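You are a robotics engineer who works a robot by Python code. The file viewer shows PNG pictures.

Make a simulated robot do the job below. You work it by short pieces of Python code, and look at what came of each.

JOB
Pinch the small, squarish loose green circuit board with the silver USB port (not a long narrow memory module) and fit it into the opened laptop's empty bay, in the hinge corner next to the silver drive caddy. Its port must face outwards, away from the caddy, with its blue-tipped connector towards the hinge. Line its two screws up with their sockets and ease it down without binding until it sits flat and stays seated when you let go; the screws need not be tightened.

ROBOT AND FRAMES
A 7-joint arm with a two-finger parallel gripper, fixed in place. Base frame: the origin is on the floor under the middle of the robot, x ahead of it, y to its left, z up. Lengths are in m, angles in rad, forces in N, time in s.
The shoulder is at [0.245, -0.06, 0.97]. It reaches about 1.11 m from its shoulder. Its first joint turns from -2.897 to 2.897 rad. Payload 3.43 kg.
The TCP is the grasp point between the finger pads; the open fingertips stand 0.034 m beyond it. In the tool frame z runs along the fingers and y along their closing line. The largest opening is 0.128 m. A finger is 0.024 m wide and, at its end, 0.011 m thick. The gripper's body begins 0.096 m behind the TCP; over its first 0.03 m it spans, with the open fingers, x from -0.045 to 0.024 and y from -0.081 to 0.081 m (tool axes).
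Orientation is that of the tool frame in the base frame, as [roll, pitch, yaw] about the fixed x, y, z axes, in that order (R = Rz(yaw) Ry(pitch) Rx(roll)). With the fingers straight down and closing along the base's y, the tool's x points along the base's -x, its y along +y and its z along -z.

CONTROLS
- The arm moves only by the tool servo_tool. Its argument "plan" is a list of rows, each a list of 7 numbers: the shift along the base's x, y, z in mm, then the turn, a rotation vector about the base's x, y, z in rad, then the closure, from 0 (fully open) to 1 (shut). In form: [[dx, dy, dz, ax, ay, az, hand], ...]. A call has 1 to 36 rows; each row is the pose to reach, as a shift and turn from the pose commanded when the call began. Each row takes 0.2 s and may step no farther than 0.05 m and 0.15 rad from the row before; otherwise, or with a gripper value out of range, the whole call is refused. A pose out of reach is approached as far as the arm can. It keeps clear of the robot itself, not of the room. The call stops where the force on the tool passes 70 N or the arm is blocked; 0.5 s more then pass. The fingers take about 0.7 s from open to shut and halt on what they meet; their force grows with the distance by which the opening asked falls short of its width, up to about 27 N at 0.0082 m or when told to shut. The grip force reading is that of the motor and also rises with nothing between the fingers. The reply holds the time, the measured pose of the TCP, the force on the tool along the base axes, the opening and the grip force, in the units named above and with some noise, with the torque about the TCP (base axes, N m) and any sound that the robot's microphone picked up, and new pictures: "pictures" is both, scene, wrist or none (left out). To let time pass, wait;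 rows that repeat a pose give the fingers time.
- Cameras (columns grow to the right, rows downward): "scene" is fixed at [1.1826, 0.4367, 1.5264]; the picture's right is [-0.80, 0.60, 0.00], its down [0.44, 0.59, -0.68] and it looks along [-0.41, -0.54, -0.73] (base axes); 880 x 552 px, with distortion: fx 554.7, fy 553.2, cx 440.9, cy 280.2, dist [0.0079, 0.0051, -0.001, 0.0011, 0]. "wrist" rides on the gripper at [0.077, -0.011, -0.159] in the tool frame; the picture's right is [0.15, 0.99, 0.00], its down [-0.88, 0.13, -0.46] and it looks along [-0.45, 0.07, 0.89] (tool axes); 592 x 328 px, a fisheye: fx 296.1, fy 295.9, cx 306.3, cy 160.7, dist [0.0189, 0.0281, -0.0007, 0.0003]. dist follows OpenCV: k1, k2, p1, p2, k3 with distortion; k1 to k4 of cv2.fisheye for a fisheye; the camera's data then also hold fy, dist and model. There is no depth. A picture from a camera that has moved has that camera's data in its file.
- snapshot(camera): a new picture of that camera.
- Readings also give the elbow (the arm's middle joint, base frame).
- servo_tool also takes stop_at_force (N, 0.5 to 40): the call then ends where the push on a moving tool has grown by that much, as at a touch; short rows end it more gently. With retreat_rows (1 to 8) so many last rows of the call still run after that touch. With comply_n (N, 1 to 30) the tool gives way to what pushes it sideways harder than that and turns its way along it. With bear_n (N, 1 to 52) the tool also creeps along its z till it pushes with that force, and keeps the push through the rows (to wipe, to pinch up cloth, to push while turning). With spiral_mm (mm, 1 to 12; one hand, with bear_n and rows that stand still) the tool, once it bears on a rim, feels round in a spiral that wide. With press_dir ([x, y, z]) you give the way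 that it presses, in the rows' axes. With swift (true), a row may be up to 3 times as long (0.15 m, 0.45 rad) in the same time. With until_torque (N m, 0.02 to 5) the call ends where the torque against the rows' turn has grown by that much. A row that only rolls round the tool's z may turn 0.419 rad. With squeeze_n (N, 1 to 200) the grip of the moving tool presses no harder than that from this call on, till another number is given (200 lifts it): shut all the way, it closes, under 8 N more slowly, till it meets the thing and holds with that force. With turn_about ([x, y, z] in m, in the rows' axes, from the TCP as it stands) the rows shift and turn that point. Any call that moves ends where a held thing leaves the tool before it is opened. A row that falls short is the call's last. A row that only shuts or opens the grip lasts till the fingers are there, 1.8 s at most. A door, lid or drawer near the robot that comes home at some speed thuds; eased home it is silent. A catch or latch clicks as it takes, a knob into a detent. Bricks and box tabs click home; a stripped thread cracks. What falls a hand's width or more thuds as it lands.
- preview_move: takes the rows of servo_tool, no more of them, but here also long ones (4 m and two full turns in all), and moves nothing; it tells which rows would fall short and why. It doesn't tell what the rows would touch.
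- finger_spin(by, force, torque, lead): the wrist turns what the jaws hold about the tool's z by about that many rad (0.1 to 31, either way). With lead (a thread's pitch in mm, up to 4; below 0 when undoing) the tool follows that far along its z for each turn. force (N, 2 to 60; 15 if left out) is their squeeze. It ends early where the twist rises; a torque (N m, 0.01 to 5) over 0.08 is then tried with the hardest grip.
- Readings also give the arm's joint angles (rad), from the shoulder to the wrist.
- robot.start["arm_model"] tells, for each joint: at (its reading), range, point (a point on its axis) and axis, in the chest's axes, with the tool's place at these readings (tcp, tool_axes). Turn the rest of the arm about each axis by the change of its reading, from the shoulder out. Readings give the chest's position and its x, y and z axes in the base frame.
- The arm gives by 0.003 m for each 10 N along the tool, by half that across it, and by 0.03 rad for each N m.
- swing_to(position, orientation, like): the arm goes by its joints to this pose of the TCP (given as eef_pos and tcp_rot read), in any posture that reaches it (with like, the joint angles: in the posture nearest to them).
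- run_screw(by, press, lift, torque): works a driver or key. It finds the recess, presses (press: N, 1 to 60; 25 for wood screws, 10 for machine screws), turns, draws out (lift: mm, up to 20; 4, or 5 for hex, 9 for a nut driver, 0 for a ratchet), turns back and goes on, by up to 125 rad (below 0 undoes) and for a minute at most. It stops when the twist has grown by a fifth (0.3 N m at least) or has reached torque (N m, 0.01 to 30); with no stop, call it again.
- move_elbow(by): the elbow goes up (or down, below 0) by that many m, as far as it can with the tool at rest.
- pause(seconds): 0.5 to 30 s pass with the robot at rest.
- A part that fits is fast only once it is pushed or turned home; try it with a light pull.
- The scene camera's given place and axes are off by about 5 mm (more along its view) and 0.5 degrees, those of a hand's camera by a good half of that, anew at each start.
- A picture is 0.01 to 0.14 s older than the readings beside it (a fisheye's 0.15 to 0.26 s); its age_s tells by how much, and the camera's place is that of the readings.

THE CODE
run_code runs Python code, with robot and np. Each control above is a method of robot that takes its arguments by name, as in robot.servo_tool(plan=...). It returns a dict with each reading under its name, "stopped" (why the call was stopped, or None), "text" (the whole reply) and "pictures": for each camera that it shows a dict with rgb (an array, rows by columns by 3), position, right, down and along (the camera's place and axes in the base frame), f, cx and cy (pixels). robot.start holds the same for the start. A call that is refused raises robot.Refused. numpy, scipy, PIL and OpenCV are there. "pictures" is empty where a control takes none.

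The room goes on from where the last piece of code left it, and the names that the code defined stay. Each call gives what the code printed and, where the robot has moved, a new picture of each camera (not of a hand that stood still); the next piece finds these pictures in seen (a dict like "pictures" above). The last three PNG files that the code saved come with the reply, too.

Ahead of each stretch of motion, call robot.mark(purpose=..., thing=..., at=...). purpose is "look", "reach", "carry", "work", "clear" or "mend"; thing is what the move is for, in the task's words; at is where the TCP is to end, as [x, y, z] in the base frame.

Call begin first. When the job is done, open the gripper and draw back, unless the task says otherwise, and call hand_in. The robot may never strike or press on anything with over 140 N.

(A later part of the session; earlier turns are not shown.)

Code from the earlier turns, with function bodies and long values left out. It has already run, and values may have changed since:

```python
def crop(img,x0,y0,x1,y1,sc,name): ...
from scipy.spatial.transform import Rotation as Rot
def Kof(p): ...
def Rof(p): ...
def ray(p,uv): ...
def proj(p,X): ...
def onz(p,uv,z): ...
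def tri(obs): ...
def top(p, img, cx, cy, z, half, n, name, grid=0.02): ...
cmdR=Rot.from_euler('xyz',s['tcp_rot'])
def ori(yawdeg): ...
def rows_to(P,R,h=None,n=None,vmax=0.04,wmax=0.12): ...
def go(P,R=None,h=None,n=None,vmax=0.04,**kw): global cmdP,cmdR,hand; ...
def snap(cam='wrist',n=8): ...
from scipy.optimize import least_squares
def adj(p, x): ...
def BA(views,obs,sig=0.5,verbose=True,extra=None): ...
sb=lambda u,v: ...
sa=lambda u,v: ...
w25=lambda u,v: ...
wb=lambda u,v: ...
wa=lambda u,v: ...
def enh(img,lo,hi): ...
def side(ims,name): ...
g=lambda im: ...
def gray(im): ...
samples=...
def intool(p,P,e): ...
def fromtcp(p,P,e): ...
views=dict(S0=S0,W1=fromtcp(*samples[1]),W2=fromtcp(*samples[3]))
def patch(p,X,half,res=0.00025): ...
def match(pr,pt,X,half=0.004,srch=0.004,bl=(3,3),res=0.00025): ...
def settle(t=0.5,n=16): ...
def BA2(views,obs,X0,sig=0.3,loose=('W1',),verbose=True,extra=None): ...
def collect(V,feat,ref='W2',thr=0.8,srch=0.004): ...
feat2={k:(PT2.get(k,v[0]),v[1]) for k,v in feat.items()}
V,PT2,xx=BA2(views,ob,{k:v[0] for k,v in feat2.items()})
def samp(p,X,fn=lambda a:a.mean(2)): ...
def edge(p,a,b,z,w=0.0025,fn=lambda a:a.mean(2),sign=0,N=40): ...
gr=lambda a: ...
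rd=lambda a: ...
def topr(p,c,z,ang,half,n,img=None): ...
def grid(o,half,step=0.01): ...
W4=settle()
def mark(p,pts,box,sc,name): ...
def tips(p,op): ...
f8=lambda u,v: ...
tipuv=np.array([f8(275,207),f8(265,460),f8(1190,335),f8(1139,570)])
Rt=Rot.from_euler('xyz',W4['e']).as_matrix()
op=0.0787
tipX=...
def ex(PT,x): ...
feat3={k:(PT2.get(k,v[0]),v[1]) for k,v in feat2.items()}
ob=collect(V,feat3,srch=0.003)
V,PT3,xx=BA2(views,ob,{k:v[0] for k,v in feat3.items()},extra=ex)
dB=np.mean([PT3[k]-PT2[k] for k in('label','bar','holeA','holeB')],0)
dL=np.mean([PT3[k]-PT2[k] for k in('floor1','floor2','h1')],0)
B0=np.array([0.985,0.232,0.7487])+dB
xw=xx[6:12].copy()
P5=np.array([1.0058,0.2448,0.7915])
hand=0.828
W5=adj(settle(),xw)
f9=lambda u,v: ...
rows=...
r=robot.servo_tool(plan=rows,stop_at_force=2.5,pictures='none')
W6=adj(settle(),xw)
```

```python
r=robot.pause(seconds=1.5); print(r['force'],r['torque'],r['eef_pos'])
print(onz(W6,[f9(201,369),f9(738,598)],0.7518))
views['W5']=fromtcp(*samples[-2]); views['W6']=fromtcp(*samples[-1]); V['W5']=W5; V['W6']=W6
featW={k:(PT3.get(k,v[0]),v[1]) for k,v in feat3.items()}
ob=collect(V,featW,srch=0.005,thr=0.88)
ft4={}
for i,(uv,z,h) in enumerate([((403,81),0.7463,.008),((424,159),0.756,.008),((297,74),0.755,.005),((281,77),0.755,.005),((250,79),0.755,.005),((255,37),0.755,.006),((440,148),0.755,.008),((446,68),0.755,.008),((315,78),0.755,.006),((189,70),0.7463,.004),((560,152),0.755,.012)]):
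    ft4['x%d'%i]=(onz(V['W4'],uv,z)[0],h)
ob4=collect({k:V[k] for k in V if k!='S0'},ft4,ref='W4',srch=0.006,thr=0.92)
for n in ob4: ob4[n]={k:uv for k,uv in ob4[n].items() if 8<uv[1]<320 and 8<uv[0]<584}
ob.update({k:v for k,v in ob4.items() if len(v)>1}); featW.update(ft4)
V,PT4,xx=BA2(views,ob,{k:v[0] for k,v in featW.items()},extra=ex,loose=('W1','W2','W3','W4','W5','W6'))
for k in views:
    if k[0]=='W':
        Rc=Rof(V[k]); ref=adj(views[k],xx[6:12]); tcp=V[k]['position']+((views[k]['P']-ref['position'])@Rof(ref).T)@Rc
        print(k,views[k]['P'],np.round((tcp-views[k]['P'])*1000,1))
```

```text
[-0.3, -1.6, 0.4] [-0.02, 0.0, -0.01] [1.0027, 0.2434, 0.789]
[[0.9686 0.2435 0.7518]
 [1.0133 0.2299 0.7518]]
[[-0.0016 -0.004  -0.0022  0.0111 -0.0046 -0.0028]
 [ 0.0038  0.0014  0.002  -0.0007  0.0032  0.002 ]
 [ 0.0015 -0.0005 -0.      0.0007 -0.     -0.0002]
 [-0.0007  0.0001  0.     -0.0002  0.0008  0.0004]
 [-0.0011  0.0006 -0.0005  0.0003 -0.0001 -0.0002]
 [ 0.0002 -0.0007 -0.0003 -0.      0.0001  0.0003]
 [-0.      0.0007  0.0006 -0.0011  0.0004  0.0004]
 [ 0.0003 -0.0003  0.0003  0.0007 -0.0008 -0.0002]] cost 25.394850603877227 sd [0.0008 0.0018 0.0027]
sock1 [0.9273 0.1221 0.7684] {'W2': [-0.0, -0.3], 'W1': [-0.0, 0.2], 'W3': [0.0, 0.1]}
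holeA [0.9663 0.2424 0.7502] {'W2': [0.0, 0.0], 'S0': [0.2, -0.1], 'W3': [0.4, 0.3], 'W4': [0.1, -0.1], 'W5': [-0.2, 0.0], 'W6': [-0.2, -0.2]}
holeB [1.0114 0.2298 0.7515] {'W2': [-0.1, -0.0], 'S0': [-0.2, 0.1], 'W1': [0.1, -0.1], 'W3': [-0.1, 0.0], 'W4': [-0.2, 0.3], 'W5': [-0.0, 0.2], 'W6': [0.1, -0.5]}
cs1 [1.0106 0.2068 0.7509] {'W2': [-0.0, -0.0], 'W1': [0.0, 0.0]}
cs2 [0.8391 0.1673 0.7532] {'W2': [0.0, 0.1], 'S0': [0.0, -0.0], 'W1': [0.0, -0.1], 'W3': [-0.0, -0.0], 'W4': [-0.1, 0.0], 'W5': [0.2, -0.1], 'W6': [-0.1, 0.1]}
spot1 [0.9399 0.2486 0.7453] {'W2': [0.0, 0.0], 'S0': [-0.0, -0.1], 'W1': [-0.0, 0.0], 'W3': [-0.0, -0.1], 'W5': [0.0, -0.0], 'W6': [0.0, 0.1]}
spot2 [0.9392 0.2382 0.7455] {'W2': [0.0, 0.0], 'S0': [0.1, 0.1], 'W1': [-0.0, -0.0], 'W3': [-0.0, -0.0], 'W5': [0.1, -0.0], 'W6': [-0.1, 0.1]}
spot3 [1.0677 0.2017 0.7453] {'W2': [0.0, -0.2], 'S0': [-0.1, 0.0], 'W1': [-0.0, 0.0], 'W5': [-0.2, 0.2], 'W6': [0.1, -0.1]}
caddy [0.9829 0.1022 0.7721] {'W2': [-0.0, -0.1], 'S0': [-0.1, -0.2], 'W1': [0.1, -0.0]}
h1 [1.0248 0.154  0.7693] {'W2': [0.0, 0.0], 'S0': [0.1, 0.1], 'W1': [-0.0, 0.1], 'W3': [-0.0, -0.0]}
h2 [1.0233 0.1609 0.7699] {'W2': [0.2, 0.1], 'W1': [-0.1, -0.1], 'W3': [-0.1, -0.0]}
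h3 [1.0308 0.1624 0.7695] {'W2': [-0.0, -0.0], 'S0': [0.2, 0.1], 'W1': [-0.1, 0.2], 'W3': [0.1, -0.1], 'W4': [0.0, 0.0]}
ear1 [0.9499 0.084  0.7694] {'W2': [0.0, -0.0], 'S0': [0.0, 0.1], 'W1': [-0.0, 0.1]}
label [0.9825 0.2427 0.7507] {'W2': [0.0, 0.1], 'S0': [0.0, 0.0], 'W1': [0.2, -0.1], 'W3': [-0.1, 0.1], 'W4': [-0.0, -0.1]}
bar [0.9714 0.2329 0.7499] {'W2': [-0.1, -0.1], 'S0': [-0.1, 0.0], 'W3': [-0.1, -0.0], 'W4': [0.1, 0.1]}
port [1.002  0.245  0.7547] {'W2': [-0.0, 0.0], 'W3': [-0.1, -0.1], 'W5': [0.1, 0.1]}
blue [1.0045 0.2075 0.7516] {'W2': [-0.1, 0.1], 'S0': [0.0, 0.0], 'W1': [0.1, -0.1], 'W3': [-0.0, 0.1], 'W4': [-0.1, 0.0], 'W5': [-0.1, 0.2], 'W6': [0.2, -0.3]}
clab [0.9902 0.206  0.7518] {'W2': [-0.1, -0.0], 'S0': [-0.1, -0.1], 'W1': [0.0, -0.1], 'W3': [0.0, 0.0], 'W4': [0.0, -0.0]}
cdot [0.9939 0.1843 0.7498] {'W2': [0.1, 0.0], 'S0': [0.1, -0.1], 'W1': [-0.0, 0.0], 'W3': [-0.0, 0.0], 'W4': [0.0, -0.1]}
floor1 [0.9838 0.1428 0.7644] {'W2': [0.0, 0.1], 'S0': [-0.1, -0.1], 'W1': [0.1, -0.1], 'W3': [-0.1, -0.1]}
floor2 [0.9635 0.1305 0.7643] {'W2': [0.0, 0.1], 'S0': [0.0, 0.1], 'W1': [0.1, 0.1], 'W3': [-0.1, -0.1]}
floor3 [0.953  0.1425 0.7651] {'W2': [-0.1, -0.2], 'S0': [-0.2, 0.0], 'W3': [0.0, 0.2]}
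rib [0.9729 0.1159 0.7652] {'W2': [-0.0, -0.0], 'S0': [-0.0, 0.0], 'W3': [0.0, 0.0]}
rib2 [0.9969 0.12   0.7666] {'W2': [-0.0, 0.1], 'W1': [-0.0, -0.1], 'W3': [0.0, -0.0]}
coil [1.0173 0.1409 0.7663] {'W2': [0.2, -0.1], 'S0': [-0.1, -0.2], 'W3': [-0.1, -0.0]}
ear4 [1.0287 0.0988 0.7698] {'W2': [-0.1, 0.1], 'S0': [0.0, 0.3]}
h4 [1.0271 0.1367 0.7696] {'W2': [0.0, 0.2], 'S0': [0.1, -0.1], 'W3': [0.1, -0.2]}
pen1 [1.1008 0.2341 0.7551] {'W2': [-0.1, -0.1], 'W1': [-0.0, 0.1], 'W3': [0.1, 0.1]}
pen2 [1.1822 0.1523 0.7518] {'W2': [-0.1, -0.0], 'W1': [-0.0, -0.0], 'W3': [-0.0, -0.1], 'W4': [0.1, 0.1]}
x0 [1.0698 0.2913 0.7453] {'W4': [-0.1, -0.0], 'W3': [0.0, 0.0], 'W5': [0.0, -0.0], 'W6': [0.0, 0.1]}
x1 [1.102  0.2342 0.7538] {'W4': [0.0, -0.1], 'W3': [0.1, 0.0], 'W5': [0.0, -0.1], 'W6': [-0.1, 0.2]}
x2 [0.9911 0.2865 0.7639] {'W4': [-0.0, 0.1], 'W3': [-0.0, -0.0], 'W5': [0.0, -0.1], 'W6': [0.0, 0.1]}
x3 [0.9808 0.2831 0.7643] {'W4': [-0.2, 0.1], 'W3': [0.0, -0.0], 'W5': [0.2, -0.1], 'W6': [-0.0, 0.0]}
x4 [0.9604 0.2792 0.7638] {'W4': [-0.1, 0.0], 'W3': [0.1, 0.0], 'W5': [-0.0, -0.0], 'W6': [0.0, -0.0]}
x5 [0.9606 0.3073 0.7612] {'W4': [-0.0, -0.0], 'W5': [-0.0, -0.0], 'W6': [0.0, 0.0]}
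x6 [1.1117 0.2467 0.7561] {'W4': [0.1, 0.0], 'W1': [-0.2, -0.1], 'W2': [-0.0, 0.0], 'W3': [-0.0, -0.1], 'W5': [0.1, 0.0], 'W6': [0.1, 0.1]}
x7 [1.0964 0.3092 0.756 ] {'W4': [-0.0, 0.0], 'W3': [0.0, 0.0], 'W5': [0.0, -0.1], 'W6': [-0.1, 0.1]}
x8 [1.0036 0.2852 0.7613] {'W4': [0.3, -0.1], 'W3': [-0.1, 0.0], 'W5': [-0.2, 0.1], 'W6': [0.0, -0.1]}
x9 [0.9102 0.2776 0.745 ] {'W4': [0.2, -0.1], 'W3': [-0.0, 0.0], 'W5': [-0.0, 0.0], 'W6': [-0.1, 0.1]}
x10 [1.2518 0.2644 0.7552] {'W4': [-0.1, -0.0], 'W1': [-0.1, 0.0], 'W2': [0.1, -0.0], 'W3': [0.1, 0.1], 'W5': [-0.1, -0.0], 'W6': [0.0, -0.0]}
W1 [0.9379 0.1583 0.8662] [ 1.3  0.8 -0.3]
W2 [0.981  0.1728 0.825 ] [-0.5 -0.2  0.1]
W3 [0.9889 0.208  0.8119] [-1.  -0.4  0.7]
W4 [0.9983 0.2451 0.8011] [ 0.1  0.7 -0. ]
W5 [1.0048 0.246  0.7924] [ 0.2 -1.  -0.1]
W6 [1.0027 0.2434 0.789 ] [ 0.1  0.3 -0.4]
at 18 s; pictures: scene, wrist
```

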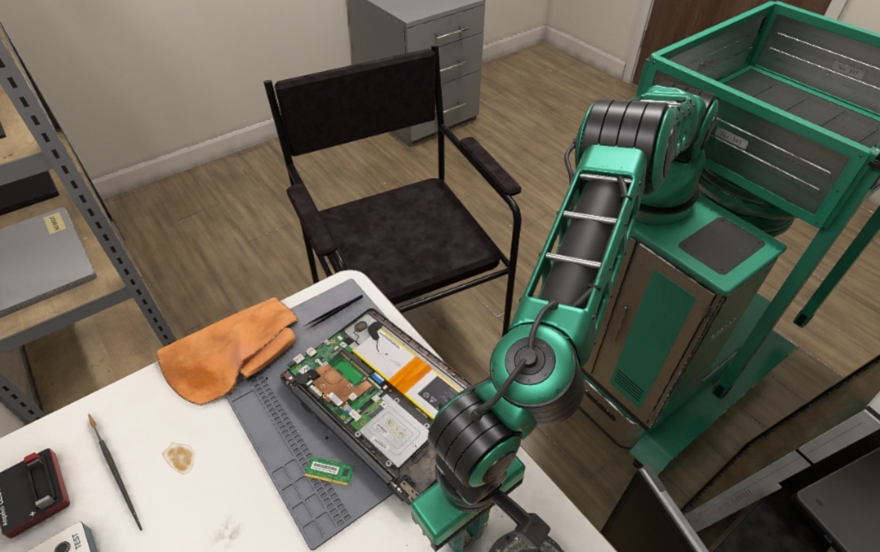

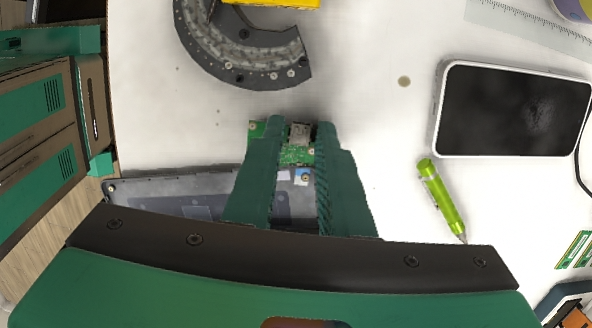

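```python
rows=[[0,0,-0.6*i,0,0,0,hand] for i in range(1,13)]
r=robot.servo_tool(plan=rows,stop_at_force=5,pictures='none'); print(r['text'])
W7=adj(snap(n=12),xw); crop(W7['rgb'],230,85,370,195,9,'a.png')
```

```text
time: 20.0
eef_pos: [1.0029, 0.2434, 0.7888]
tcp_rot: [3.138, 0.007, 1.574]
force: [1.4, -0.2, 0.9]
torque: [-0.04, -0.04, 0.0]
opening: 0.0225
grasp_force: 0.0
joint angles: [-0.363, 1.063, 0.195, 0.869, 0.478, 1.166, 1.58]
elbow: [0.632, 0.0968, 1.1548]
joints allow a turn about the tool's z of: [2.094, -5.934]
chest position: [0.258, 0.0001, 0.9657]
chest axes: [[0.9999, -0.0001, -0.0138], [0.0001, 1.0, 0.0], [0.0138, 0.0, 0.9999]]
stopped in row 6: the force on the tool changed by as much as was asked; the commanded pose now lies on the row's line, as far along as the tool got
at 20 s; pictures: scene, wrist, a.png
```

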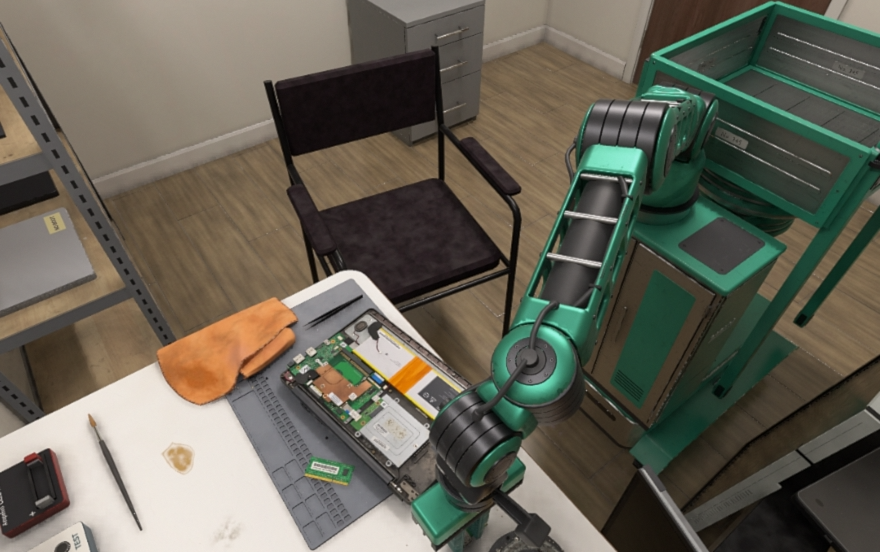

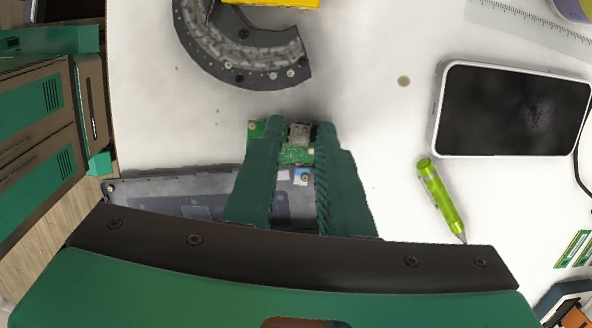

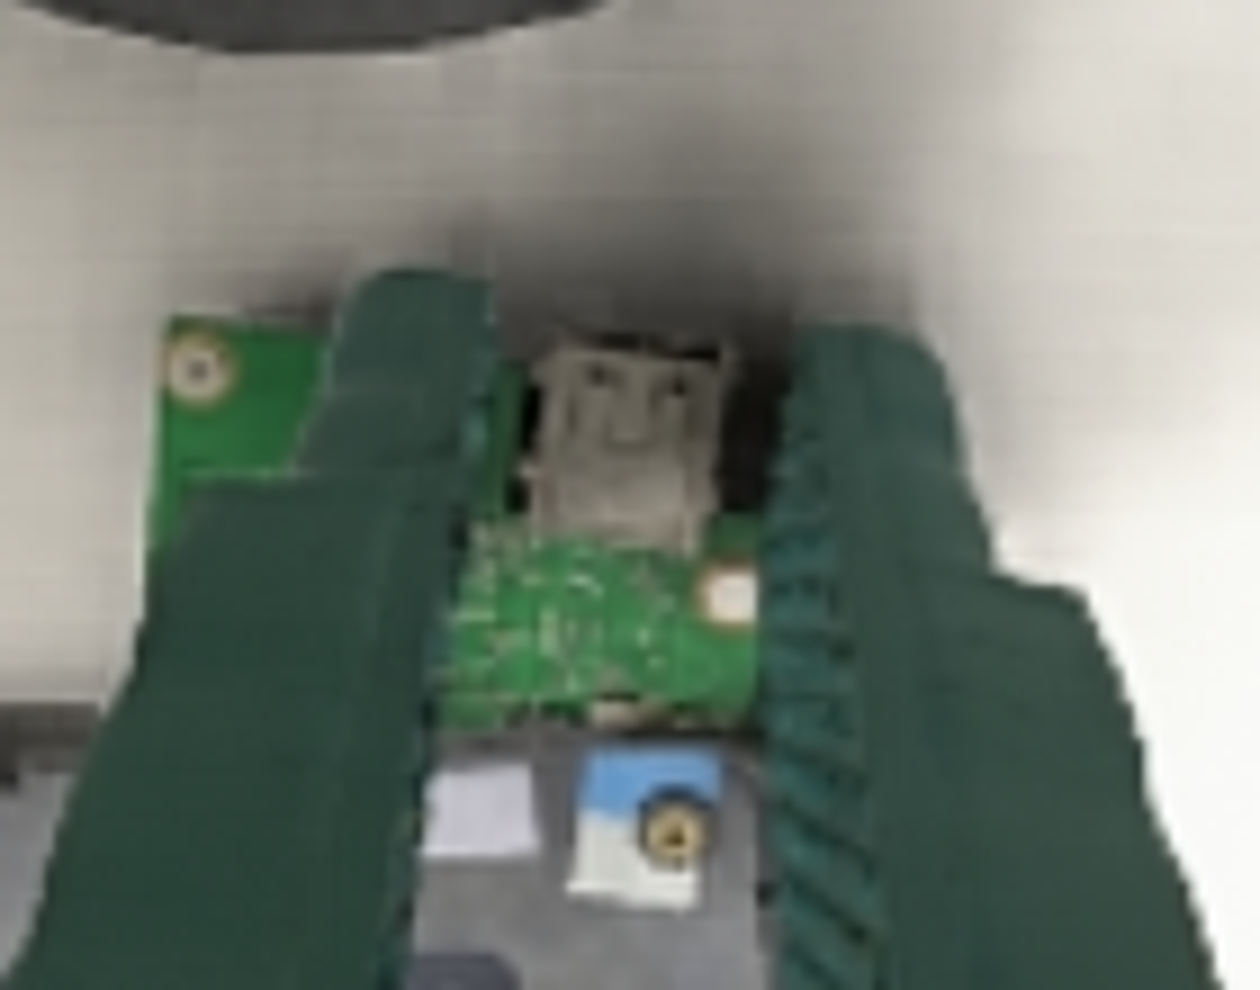

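```python
rows=[[0,0,0.5,0,0,0,0.86],[0,0,0.5,0,0,0,0.90],[0,0,0.5,0,0,0,0.94],[0,0,0.5,0,0,0,1],[0,0,0.5,0,0,0,1],[0,0,0.5,0,0,0,1]]
r=robot.servo_tool(plan=rows,squeeze_n=22,pictures='none'); print(r['text']); hand=1.0
W8=adj(settle(),xw); crop(W8['rgb'],230,85,370,195,9,'a.png')
```

```text
time: 22.0
eef_pos: [1.0027, 0.244, 0.7885]
tcp_rot: [3.14, 0.001, 1.575]
force: [-0.8, 0.2, 0.9]
mean force: [-0.04, 0.2, 0.42]
torque: [-0.01, 0.03, 0.03]
opening: 0.0128
grasp_force: 27.0
joint angles: [-0.358, 1.061, 0.204, 0.873, 0.478, 1.161, 1.58]
elbow: [0.6305, 0.0949, 1.1557]
joints allow a turn about the tool's z of: [2.094, -5.934]
chest position: [0.258, 0.0001, 0.9657]
chest axes: [[0.9999, 0.0, -0.0138], [0.0, 1.0, 0.0], [0.0138, 0.0, 0.9999]]
settled [1.0027, 0.2439, 0.7885] [3.14, 0.001, 1.575] [-0.5, -0.3, 0.5] [0.01, 0.01, 0.03] 0.0128 [ 0.0775 -0.0118 -0.1594]
at 23 s; pictures: scene, wrist, a.png
```

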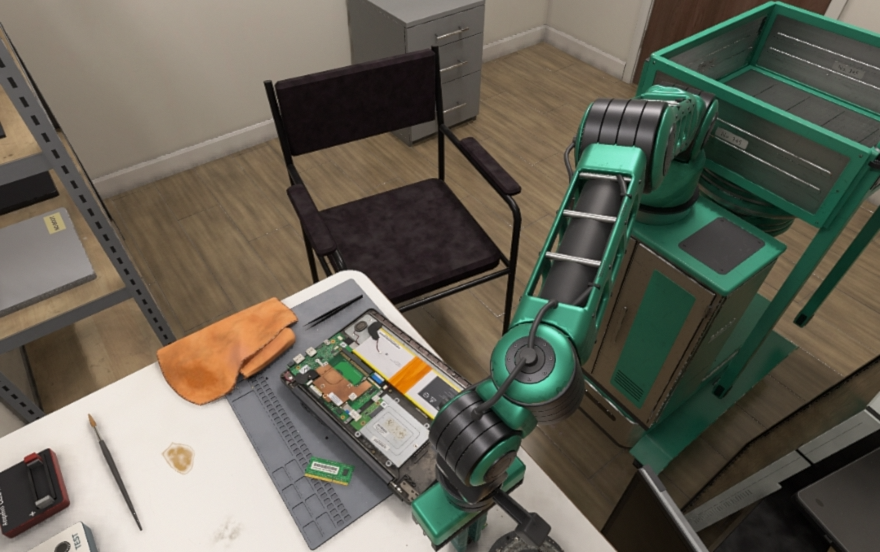

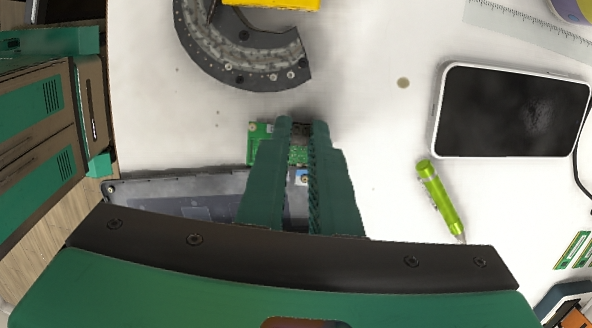

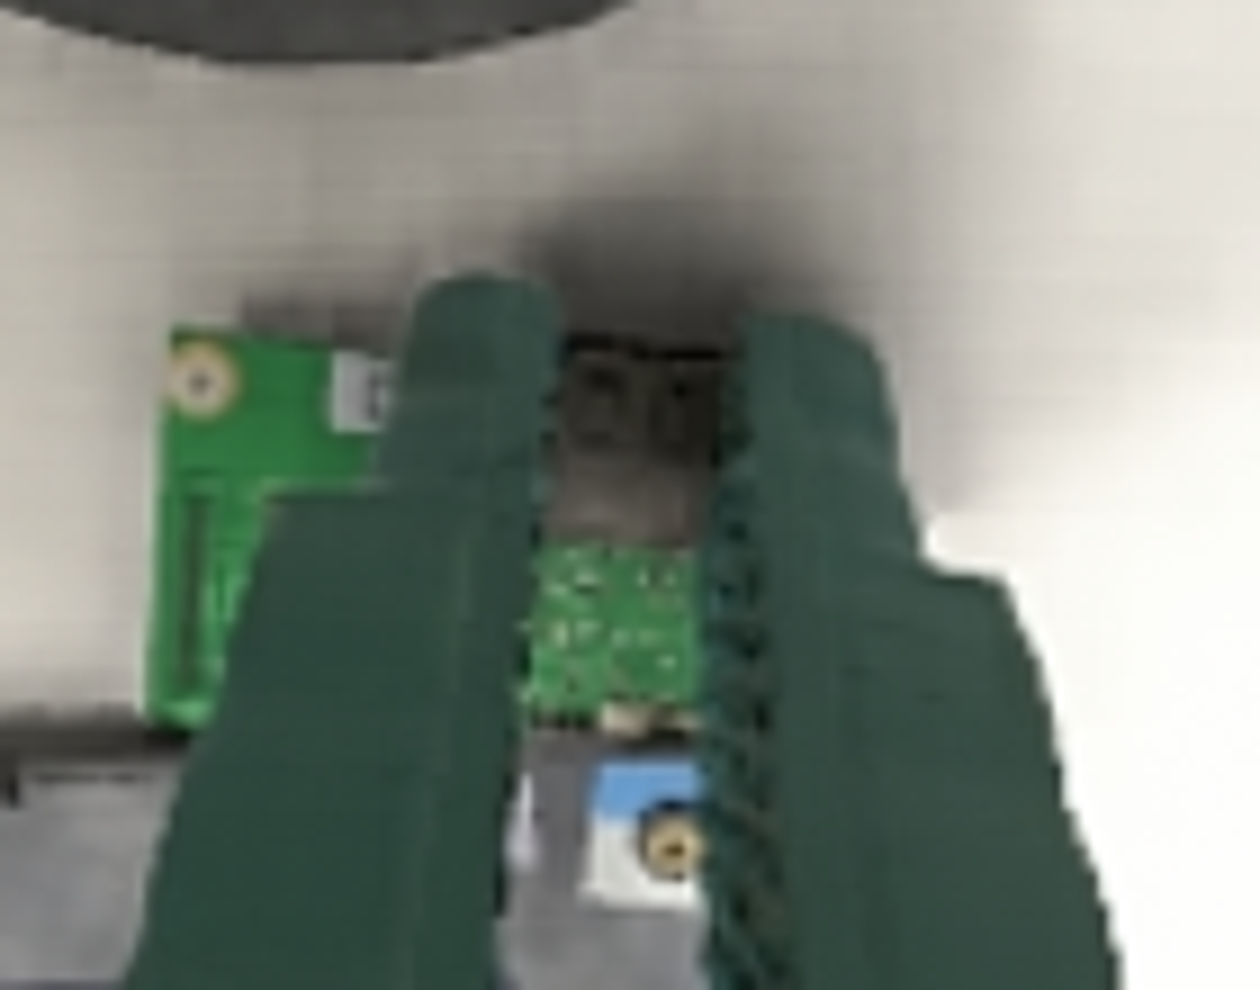

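```python
print(onz(V['W4'],[(271,90),(290,88),(305,85),(316,80)],0.760))
robot.mark(purpose='carry',thing='small green circuit board',at=[0.997,0.152,0.822])
rows=[[1,1.2,1.0,0,0,0,1],[3.5,4,1.5,0,0,0,1],[7,7.5,1.5,0,0,0,1],[10.5,11,2,0,0,0,1],[13,13,4.5,0,0,0,1],[14,14,9,0,0,0,1],[14,14,14,0,0,0,1]]
r=robot.servo_tool(plan=rows,stop_at_force=5,pictures='none'); print(r['text'])
W9=adj(settle(),xw); crop(W9['rgb'],230,85,370,195,9,'a.png')
```

```text
[[0.975  0.2724 0.76  ]
 [0.9877 0.2755 0.76  ]
 [0.9975 0.279  0.76  ]
 [1.0044 0.2835 0.76  ]]
time: 24.6
eef_pos: [1.0156, 0.2583, 0.803]
tcp_rot: [3.141, 0.001, 1.567]
force: [0.6, -0.3, 0.3]
torque: [-0.01, 0.01, 0.0]
opening: 0.0128
grasp_force: 27.2
joint angles: [-0.398, 1.112, 0.143, 0.726, 0.468, 1.265, 1.587]
elbow: [0.6365, 0.1108, 1.1352]
joints allow a turn about the tool's z of: [1.745, -5.76]
chest position: [0.258, 0.0001, 0.9657]
chest axes: [[0.9999, 0.0, -0.0139], [0.0, 1.0, 0.0], [0.0139, 0.0, 0.9999]]
settled [1.0156, 0.2584, 0.8029] [3.141, 0.001, 1.567] [0.5, 0.2, 0.2] [0.01, -0.03, 0.04] 0.0128 [ 0.0784 -0.0103 -0.1586]
at 25 s; pictures: scene, wrist, a.png
```

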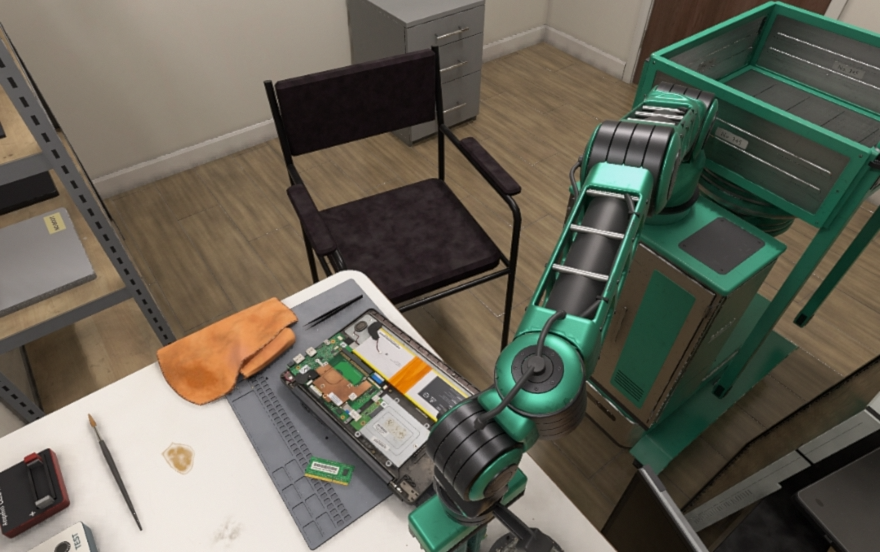

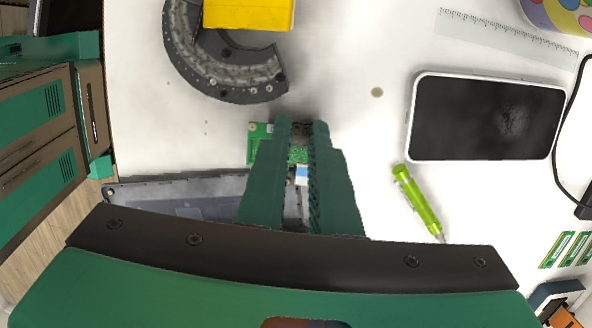

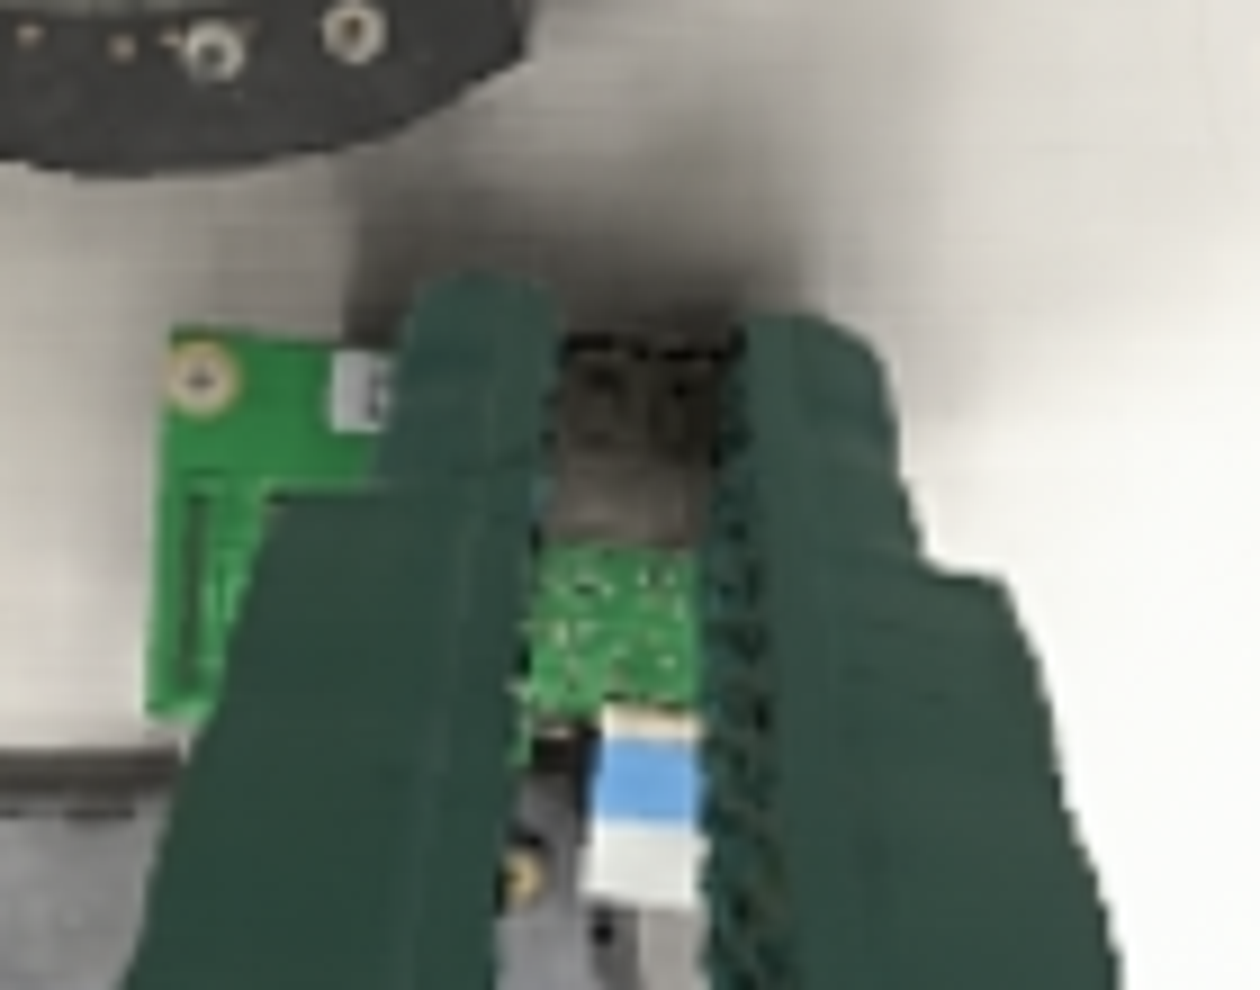

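```python
views['W8']=fromtcp(*samples[-2]); V['W8']=adj(views['W8'],xx[6:12])
views['W9']=fromtcp(*samples[-1]); V['W9']=adj(views['W9'],xx[6:12])
for k in('W8','W9'):
    for n in ['cs2','spot1','spot2','spot3']+['x%d'%i for i in range(11)]:
        ref='W4' if n[0]=='x' else 'W2'
        uv,sc_,d=match(V[ref],V[k],PT4[n],featW[n][1],0.005,(2.5,2.5))
        if sc_>0.9: ob[n][k]=uv
def ex2(PT,x): return np.r_[ex(PT,x),(PT['label'][2]-0.7543)/0.0007]
V,PT5,xx=BA2(views,ob,PT4,extra=ex2,loose=tuple(views),verbose=False)
print(xx[:12]); xw=xx[6:12].copy(); xs=xx[:6].copy()
for n in('holeA','holeB','label','bar','port','blue','spot1','floor1','floor2','h1','caddy','rib2','coil'): print(n,PT5[n])
def truetcp(p):
    # tool pose from a located camera
    ref=adj(fromtcp(p,[0,0,0],[0,0,0]),xw); Rt=Rof(p).T@Rof(ref)
    return p['position']-Rt@ref['position'],Rot.from_matrix(Rt)
for k in views:
    if k[0]=='W':
        P,R=truetcp(V[k]); print(k,views[k]['P'],np.round((P-views[k]['P'])*1000,1),(R*Rot.from_euler('xyz',views[k]['e']).inv()).as_rotvec())
def xfer(names,A,B,pt):
    a=np.array([A[n][0]+1j*A[n][1] for n in names]); b=np.array([B[n][0]+1j*B[n][1] for n in names])
    m=np.vdot(a-a.mean(),b-b.mean())/np.vdot(a-a.mean(),a-a.mean()); z=b.mean()+m*(pt[0]+1j*pt[1]-a.mean())
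    return np.array([z.real,z.imag]),abs(m),np.degrees(np.angle(m))
C0,m1,a1=xfer(['floor1','floor2','h1','h3','h4','caddy','ear1'],PT2,PT5,(0.985,0.141)); B0,m2,a2=xfer(['holeA','holeB','label','bar','blue','clab'],PT2,PT5,(0.985,0.232))
print(C0,m1,a1,B0,m2,a2)
zf=PT5['floor1'][2]; zb=PT5['label'][2]; LA=10.25+a1
side([grid(enh(np.mean([topr(V[k],C0,zf,LA,0.045,810) for k in('S0','W2','W3')],0),10,160),0.045),grid(np.mean([topr(V[k],B0,zb,0,0.045,810) for k in('W2','W3','W4')],0),0.045)],'a.png')
q=dict(V['W8']); q['rgb']=W9['rgb']
side([grid(topr(q,B0,zb,0,0.045,810),0.045),grid(topr(V['W4'],B0,zb,0,0.045,810),0.045)],'b.png')
```

```text
[-0.001  -0.0033  0.0013  0.0107 -0.0044 -0.0034  0.0038  0.0015  0.0007
 -0.0011  0.0033  0.0019]
holeA [0.9664 0.2433 0.7533]
holeB [1.0111 0.2308 0.7545]
label [0.9824 0.2436 0.754 ]
bar [0.9714 0.2339 0.753 ]
port [1.0017 0.2458 0.7577]
blue [1.0043 0.2087 0.7547]
spot1 [0.9402 0.2494 0.7485]
floor1 [0.9837 0.1445 0.7674]
floor2 [0.9636 0.1323 0.7673]
h1 [1.0244 0.1557 0.7723]
caddy [0.9828 0.1042 0.775 ]
rib2 [0.9967 0.1219 0.7696]
coil [1.017  0.1426 0.7692]
W1 [0.9379 0.1583 0.8662] [ 1.8  1.2 -0.7] [0.001  0.0004 0.0003]
W2 [0.981  0.1728 0.825 ] [-0.4  0.1 -0. ] [ 0.0002 -0.0008  0.0001]
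W3 [0.9889 0.208  0.8119] [-1.  -0.4  0.7] [0.0003 0.0003 0.0003]
W4 [0.9983 0.2451 0.8011] [0.  0.5 0.1] [-0.0004 -0.     -0.    ]
W5 [1.0048 0.246  0.7924] [ 0.  -1.2  0. ] [-0.0014 -0.0004  0.    ]
W6 [1.0027 0.2434 0.789 ] [-0.   0.1 -0.2] [ 0.0002  0.0011 -0.    ]
W8 [1.0027 0.2439 0.7885] [0.  0.5 0.6] [ 0.0005 -0.0011 -0.0009]
W9 [1.0156 0.2584 0.8029] [ 0.2 -0.5  0.1] [-0.0003 -0.0002 -0.0001]
[0.9888 0.1415] 0.9833039460164078 -0.027718801703756422 [0.9886 0.231 ] 0.9836009495608408 -0.013476797391133263
at 25 s; pictures: a.png, b.png
```

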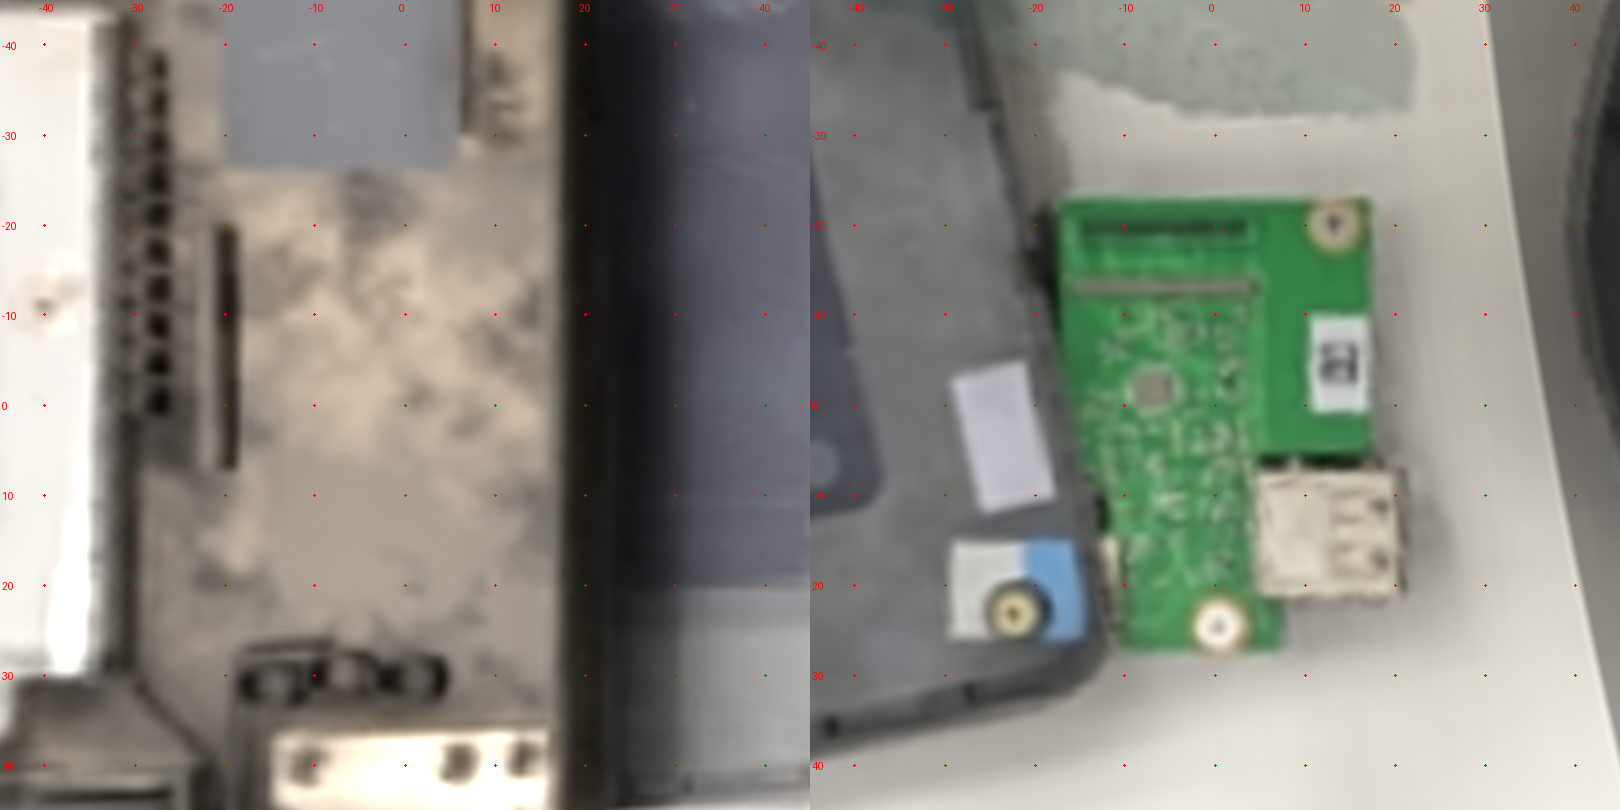

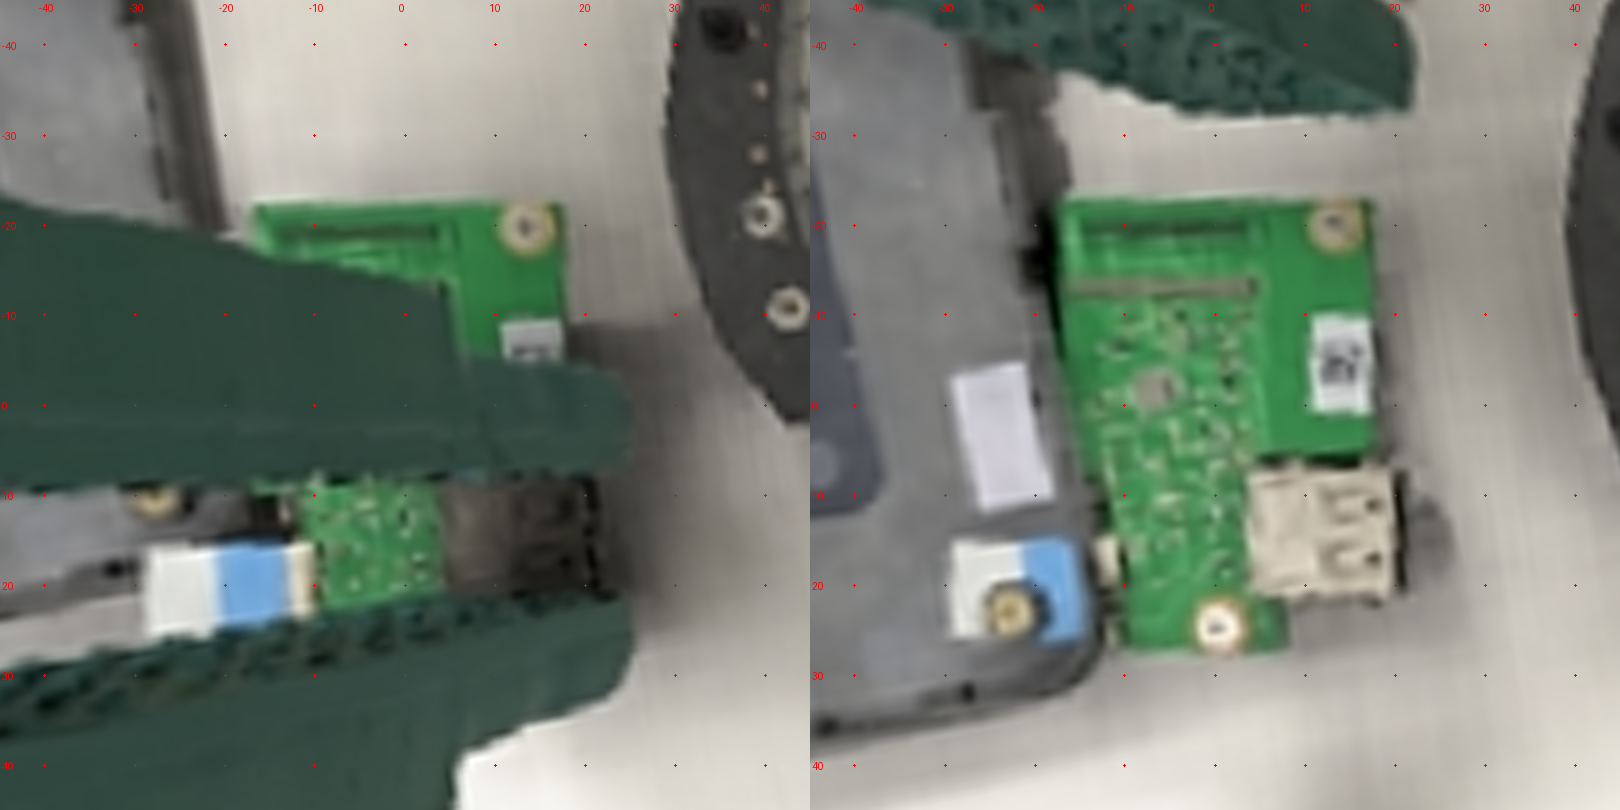

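```python
a=np.radians(LA); U=np.array([np.cos(a),np.sin(a),0]); Wv=np.array([-np.sin(a),np.cos(a),0]); C3=np.array([*C0,0.])
TB=np.array([0.0137,0.0130])
def target(du,dv,z): return C3+U*(TB[0]+du/1000)+Wv*(TB[1]+dv/1000)+np.array([0,0,z])
Rgoal=ori(-90+LA+0.15)
Pn=np.array([1.0166,0.2580,0.8027]); Rn=Rot.from_euler('xyz',[3.141,0.001,1.569])
d=(target(-3,-2.5,0.8165)-Pn)*1000; rv=(Rgoal*Rn.inv()).as_rotvec(); print(d,rv)
rows=[]; n=12
for i in range(1,n+1):
    t=i/n; tt=np.clip((t-0.05)/0.85,0,1); a_=3*tt*tt-2*tt**3
    z=d[2]*min(1,t*3)+18*np.sin(np.pi*t)
    rows.append([float(v) for v in [d[0]*a_,d[1]*a_,z,*(rv*a_),1]])
robot.mark(purpose='carry',thing='small green circuit board',at=[float(v) for v in target(-3,-2.5,0.808)])
r=robot.servo_tool(plan=rows,pictures='none'); print(r['text'])
LF={n:(PT5[n],featW[n][1]) for n in ['sock1','cs2','spot1','spot2','spot3','caddy','h1','h3','h4','ear1','clab','cdot','floor3','pen1','pen2','x6']}
for i,(uv,z,h) in enumerate([((258,104),PT5['cdot'][2],.006),((236,107),PT5['cdot'][2],.006),((240,148),zf+0.004,.004),((272,178),zf,.004)]): LF['y%d'%i]=(onz(V['W2'],uv,z)[0],h)
def locate(q,verbose=True):
    p=adj(q,xw); X=[];uvs=[];nm=[]
    for n,(P,h) in LF.items():
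        uv,sc_,d=match(V['W2'],p,P,h,0.004,(2.5,2.5))
        if sc_>0.88 and 5<uv[1]<320: X.append(P);uvs.append(uv);nm.append(n)
    o=least_squares(lambda x:np.r_[((proj(adj(p,x),X)-uvs)/0.25).ravel(),x[:3]/0.001,x[3:]/0.002],np.zeros(6),x_scale=0.001,loss='soft_l1')
    p=adj(p,o.x); P,R=truetcp(p); e=(R*Rgoal.inv()).as_rotvec()
    # board origin in bay axes
    Bo=P-Rot.from_rotvec(e).apply(U*TB[0]+Wv*TB[1]+np.array([0,0,0.037]))
    du,dv=(Bo-C3)@U*1000,(Bo-C3)@Wv*1000
    if verbose: print('fit',{n:np.round(v,1).tolist() for n,v in zip(nm,proj(p,X)-uvs)})
    print('TCP',P,'reading err',np.round((P-q['P'])*1000,1),'du %.2f dv %.2f'%(du,dv),'rot err deg',np.degrees(e).round(2))
    p['du'],p['dv'],p['Pt'],p['erot']=du,dv,P,e
    return p
def show(p,z=None):
    side([grid(topr(p,C0,p['Pt'][2]-0.035 if z is None else z,LA,0.06,960),0.06)],'a.png')
L1=locate(settle()); show(L1)
```

```text
[ -19.1065 -104.3102   13.8   ] [0.0009 0.0007 0.1828]
time: 27.9
eef_pos: [0.9984, 0.1546, 0.8177]
tcp_rot: [-3.138, 0.001, 1.75]
force: [-0.1, 0.3, 0.7]
torque: [0.0, 0.01, 0.01]
opening: 0.0128
grasp_force: 26.9
joint angles: [-0.229, 0.929, 0.199, 1.072, 0.379, 1.114, 1.396]
elbow: [0.6215, 0.0361, 1.2075]
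joints allow a turn about the tool's z of: [2.443, -5.934]
chest position: [0.258, 0.0001, 0.9657]
chest axes: [[0.9999, 0.0, -0.0138], [0.0, 1.0, 0.0], [0.0138, 0.0, 0.9999]]
settled [0.9985, 0.1547, 0.8175] [-3.138, 0.001, 1.75] [-0.3, 0.4, 0.2] [-0.02, 0.03, 0.0] 0.0128 [ 0.0797 -0.0114 -0.1578]
fit {'sock1': [0.1, 0.4], 'cs2': [0.1, -0.0], 'spot3': [0.1, 0.2], 'h1': [-0.1, -0.0], 'h3': [0.0, 0.0], 'ear1': [-0.1, -0.0], 'clab': [-0.1, -0.3], 'cdot': [-0.3, 0.0], 'pen1': [0.0, -0.0], 'pen2': [0.1, 0.0], 'x6': [-0.1, -0.1], 'y0': [1.0, -0.1]}
TCP [0.9983 0.155  0.8175] reading err [-0.2  0.3  0. ] du -2.11 dv -1.41 rot err deg [-0.1   0.14 -0.06]
at 28 s; pictures: scene, wrist, a.png
```

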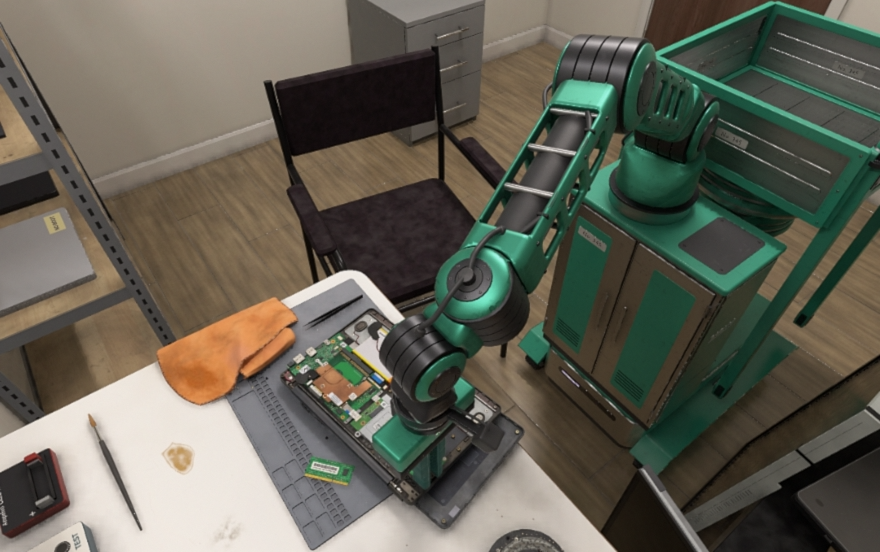

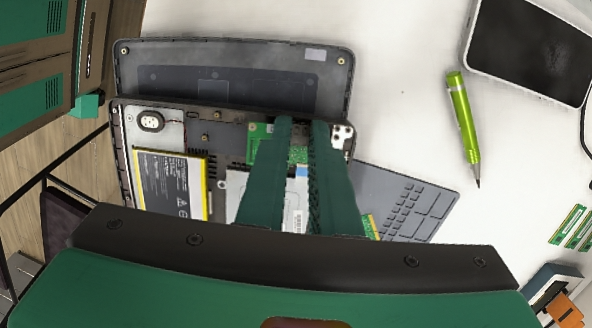

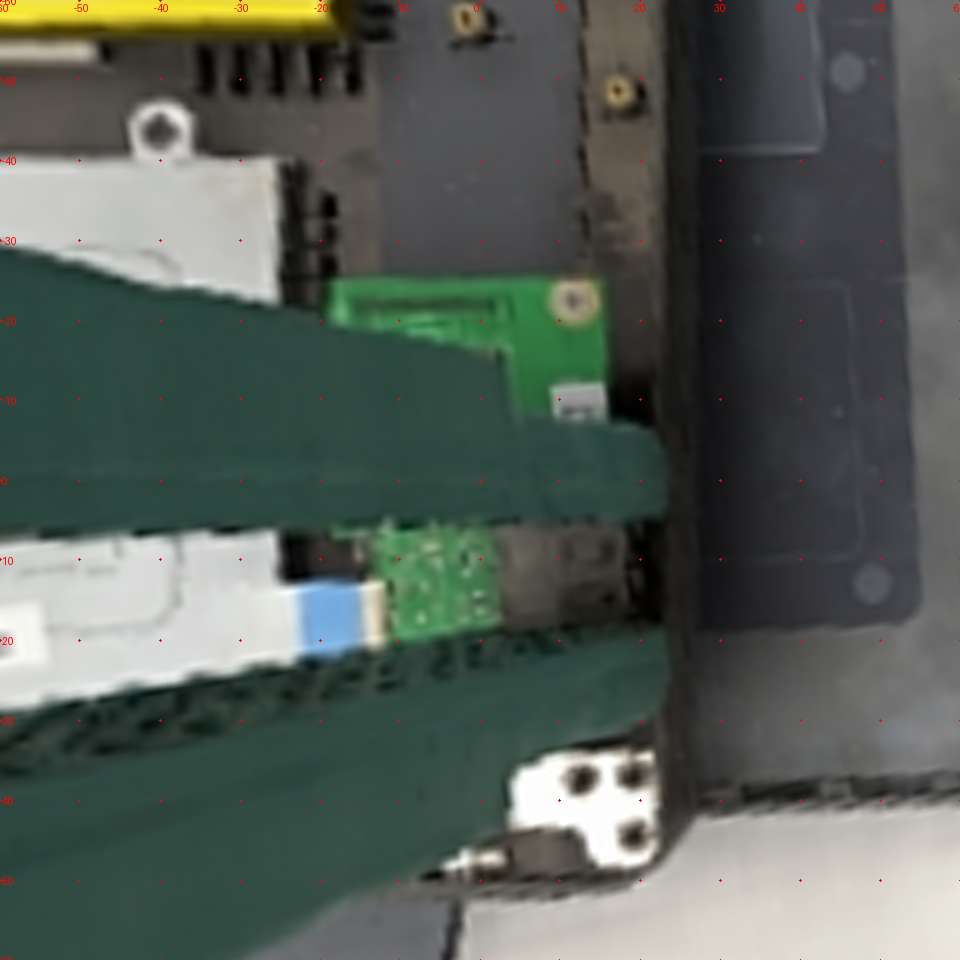

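```python
def row(du,dv,dz,rv=(0,0,0),h=1): 
    d=U*du+Wv*dv; return [float(d[0]),float(d[1]),float(dz),*[float(v) for v in rv],float(h)]
rows=[row(-0.4,-0.5,-1.5),row(-0.7,-0.9,-3)]+[row(-0.7,-0.9,-3-0.7*i) for i in range(1,19)]
r=robot.servo_tool(plan=rows,stop_at_force=3.5,pictures='none'); print(r['text'])
L2=locate(settle()); show(L2)
```

```text
time: 31.9
eef_pos: [0.9981, 0.153, 0.8095]
tcp_rot: [-3.138, 0.007, 1.75]
force: [0.4, 0.6, 1.1]
torque: [-0.02, -0.02, -0.01]
opening: 0.0128
grasp_force: 27.0
joint angles: [-0.229, 0.937, 0.199, 1.08, 0.379, 1.096, 1.396]
elbow: [0.6285, 0.0369, 1.2051]
joints allow a turn about the tool's z of: [2.443, -5.76]
chest position: [0.258, 0.0001, 0.9657]
chest axes: [[0.9999, 0.0, -0.0138], [0.0, 1.0, 0.0], [0.0138, 0.0, 0.9999]]
stopped in row 15: the force on the tool changed by as much as was asked; the commanded pose now lies on the row's line, as far along as the tool got
settled [0.9979, 0.1526, 0.8097] [3.14, 0.001, 1.753] [-0.9, -0.4, 1.5] [-0.01, 0.04, -0.02] 0.0128 [ 0.0781 -0.0115 -0.1561]
fit {'sock1': [-0.2, 0.1], 'cs2': [0.0, -0.1], 'spot3': [-0.0, 0.1], 'h1': [0.0, -0.2], 'h3': [-0.0, 0.1], 'ear1': [-0.1, 0.1], 'clab': [0.2, -0.2], 'cdot': [-0.1, -0.0], 'pen1': [-0.1, 0.1], 'pen2': [0.0, 0.0], 'x6': [-0.2, -0.2], 'y0': [5.4, 0.2]}
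TCP [0.9977 0.1533 0.8082] reading err [-0.2  0.7 -1.5] du -2.88 dv -3.02 rot err deg [-0.1  -0.02  0.02]
at 32 s; pictures: scene, wrist, a.png
```

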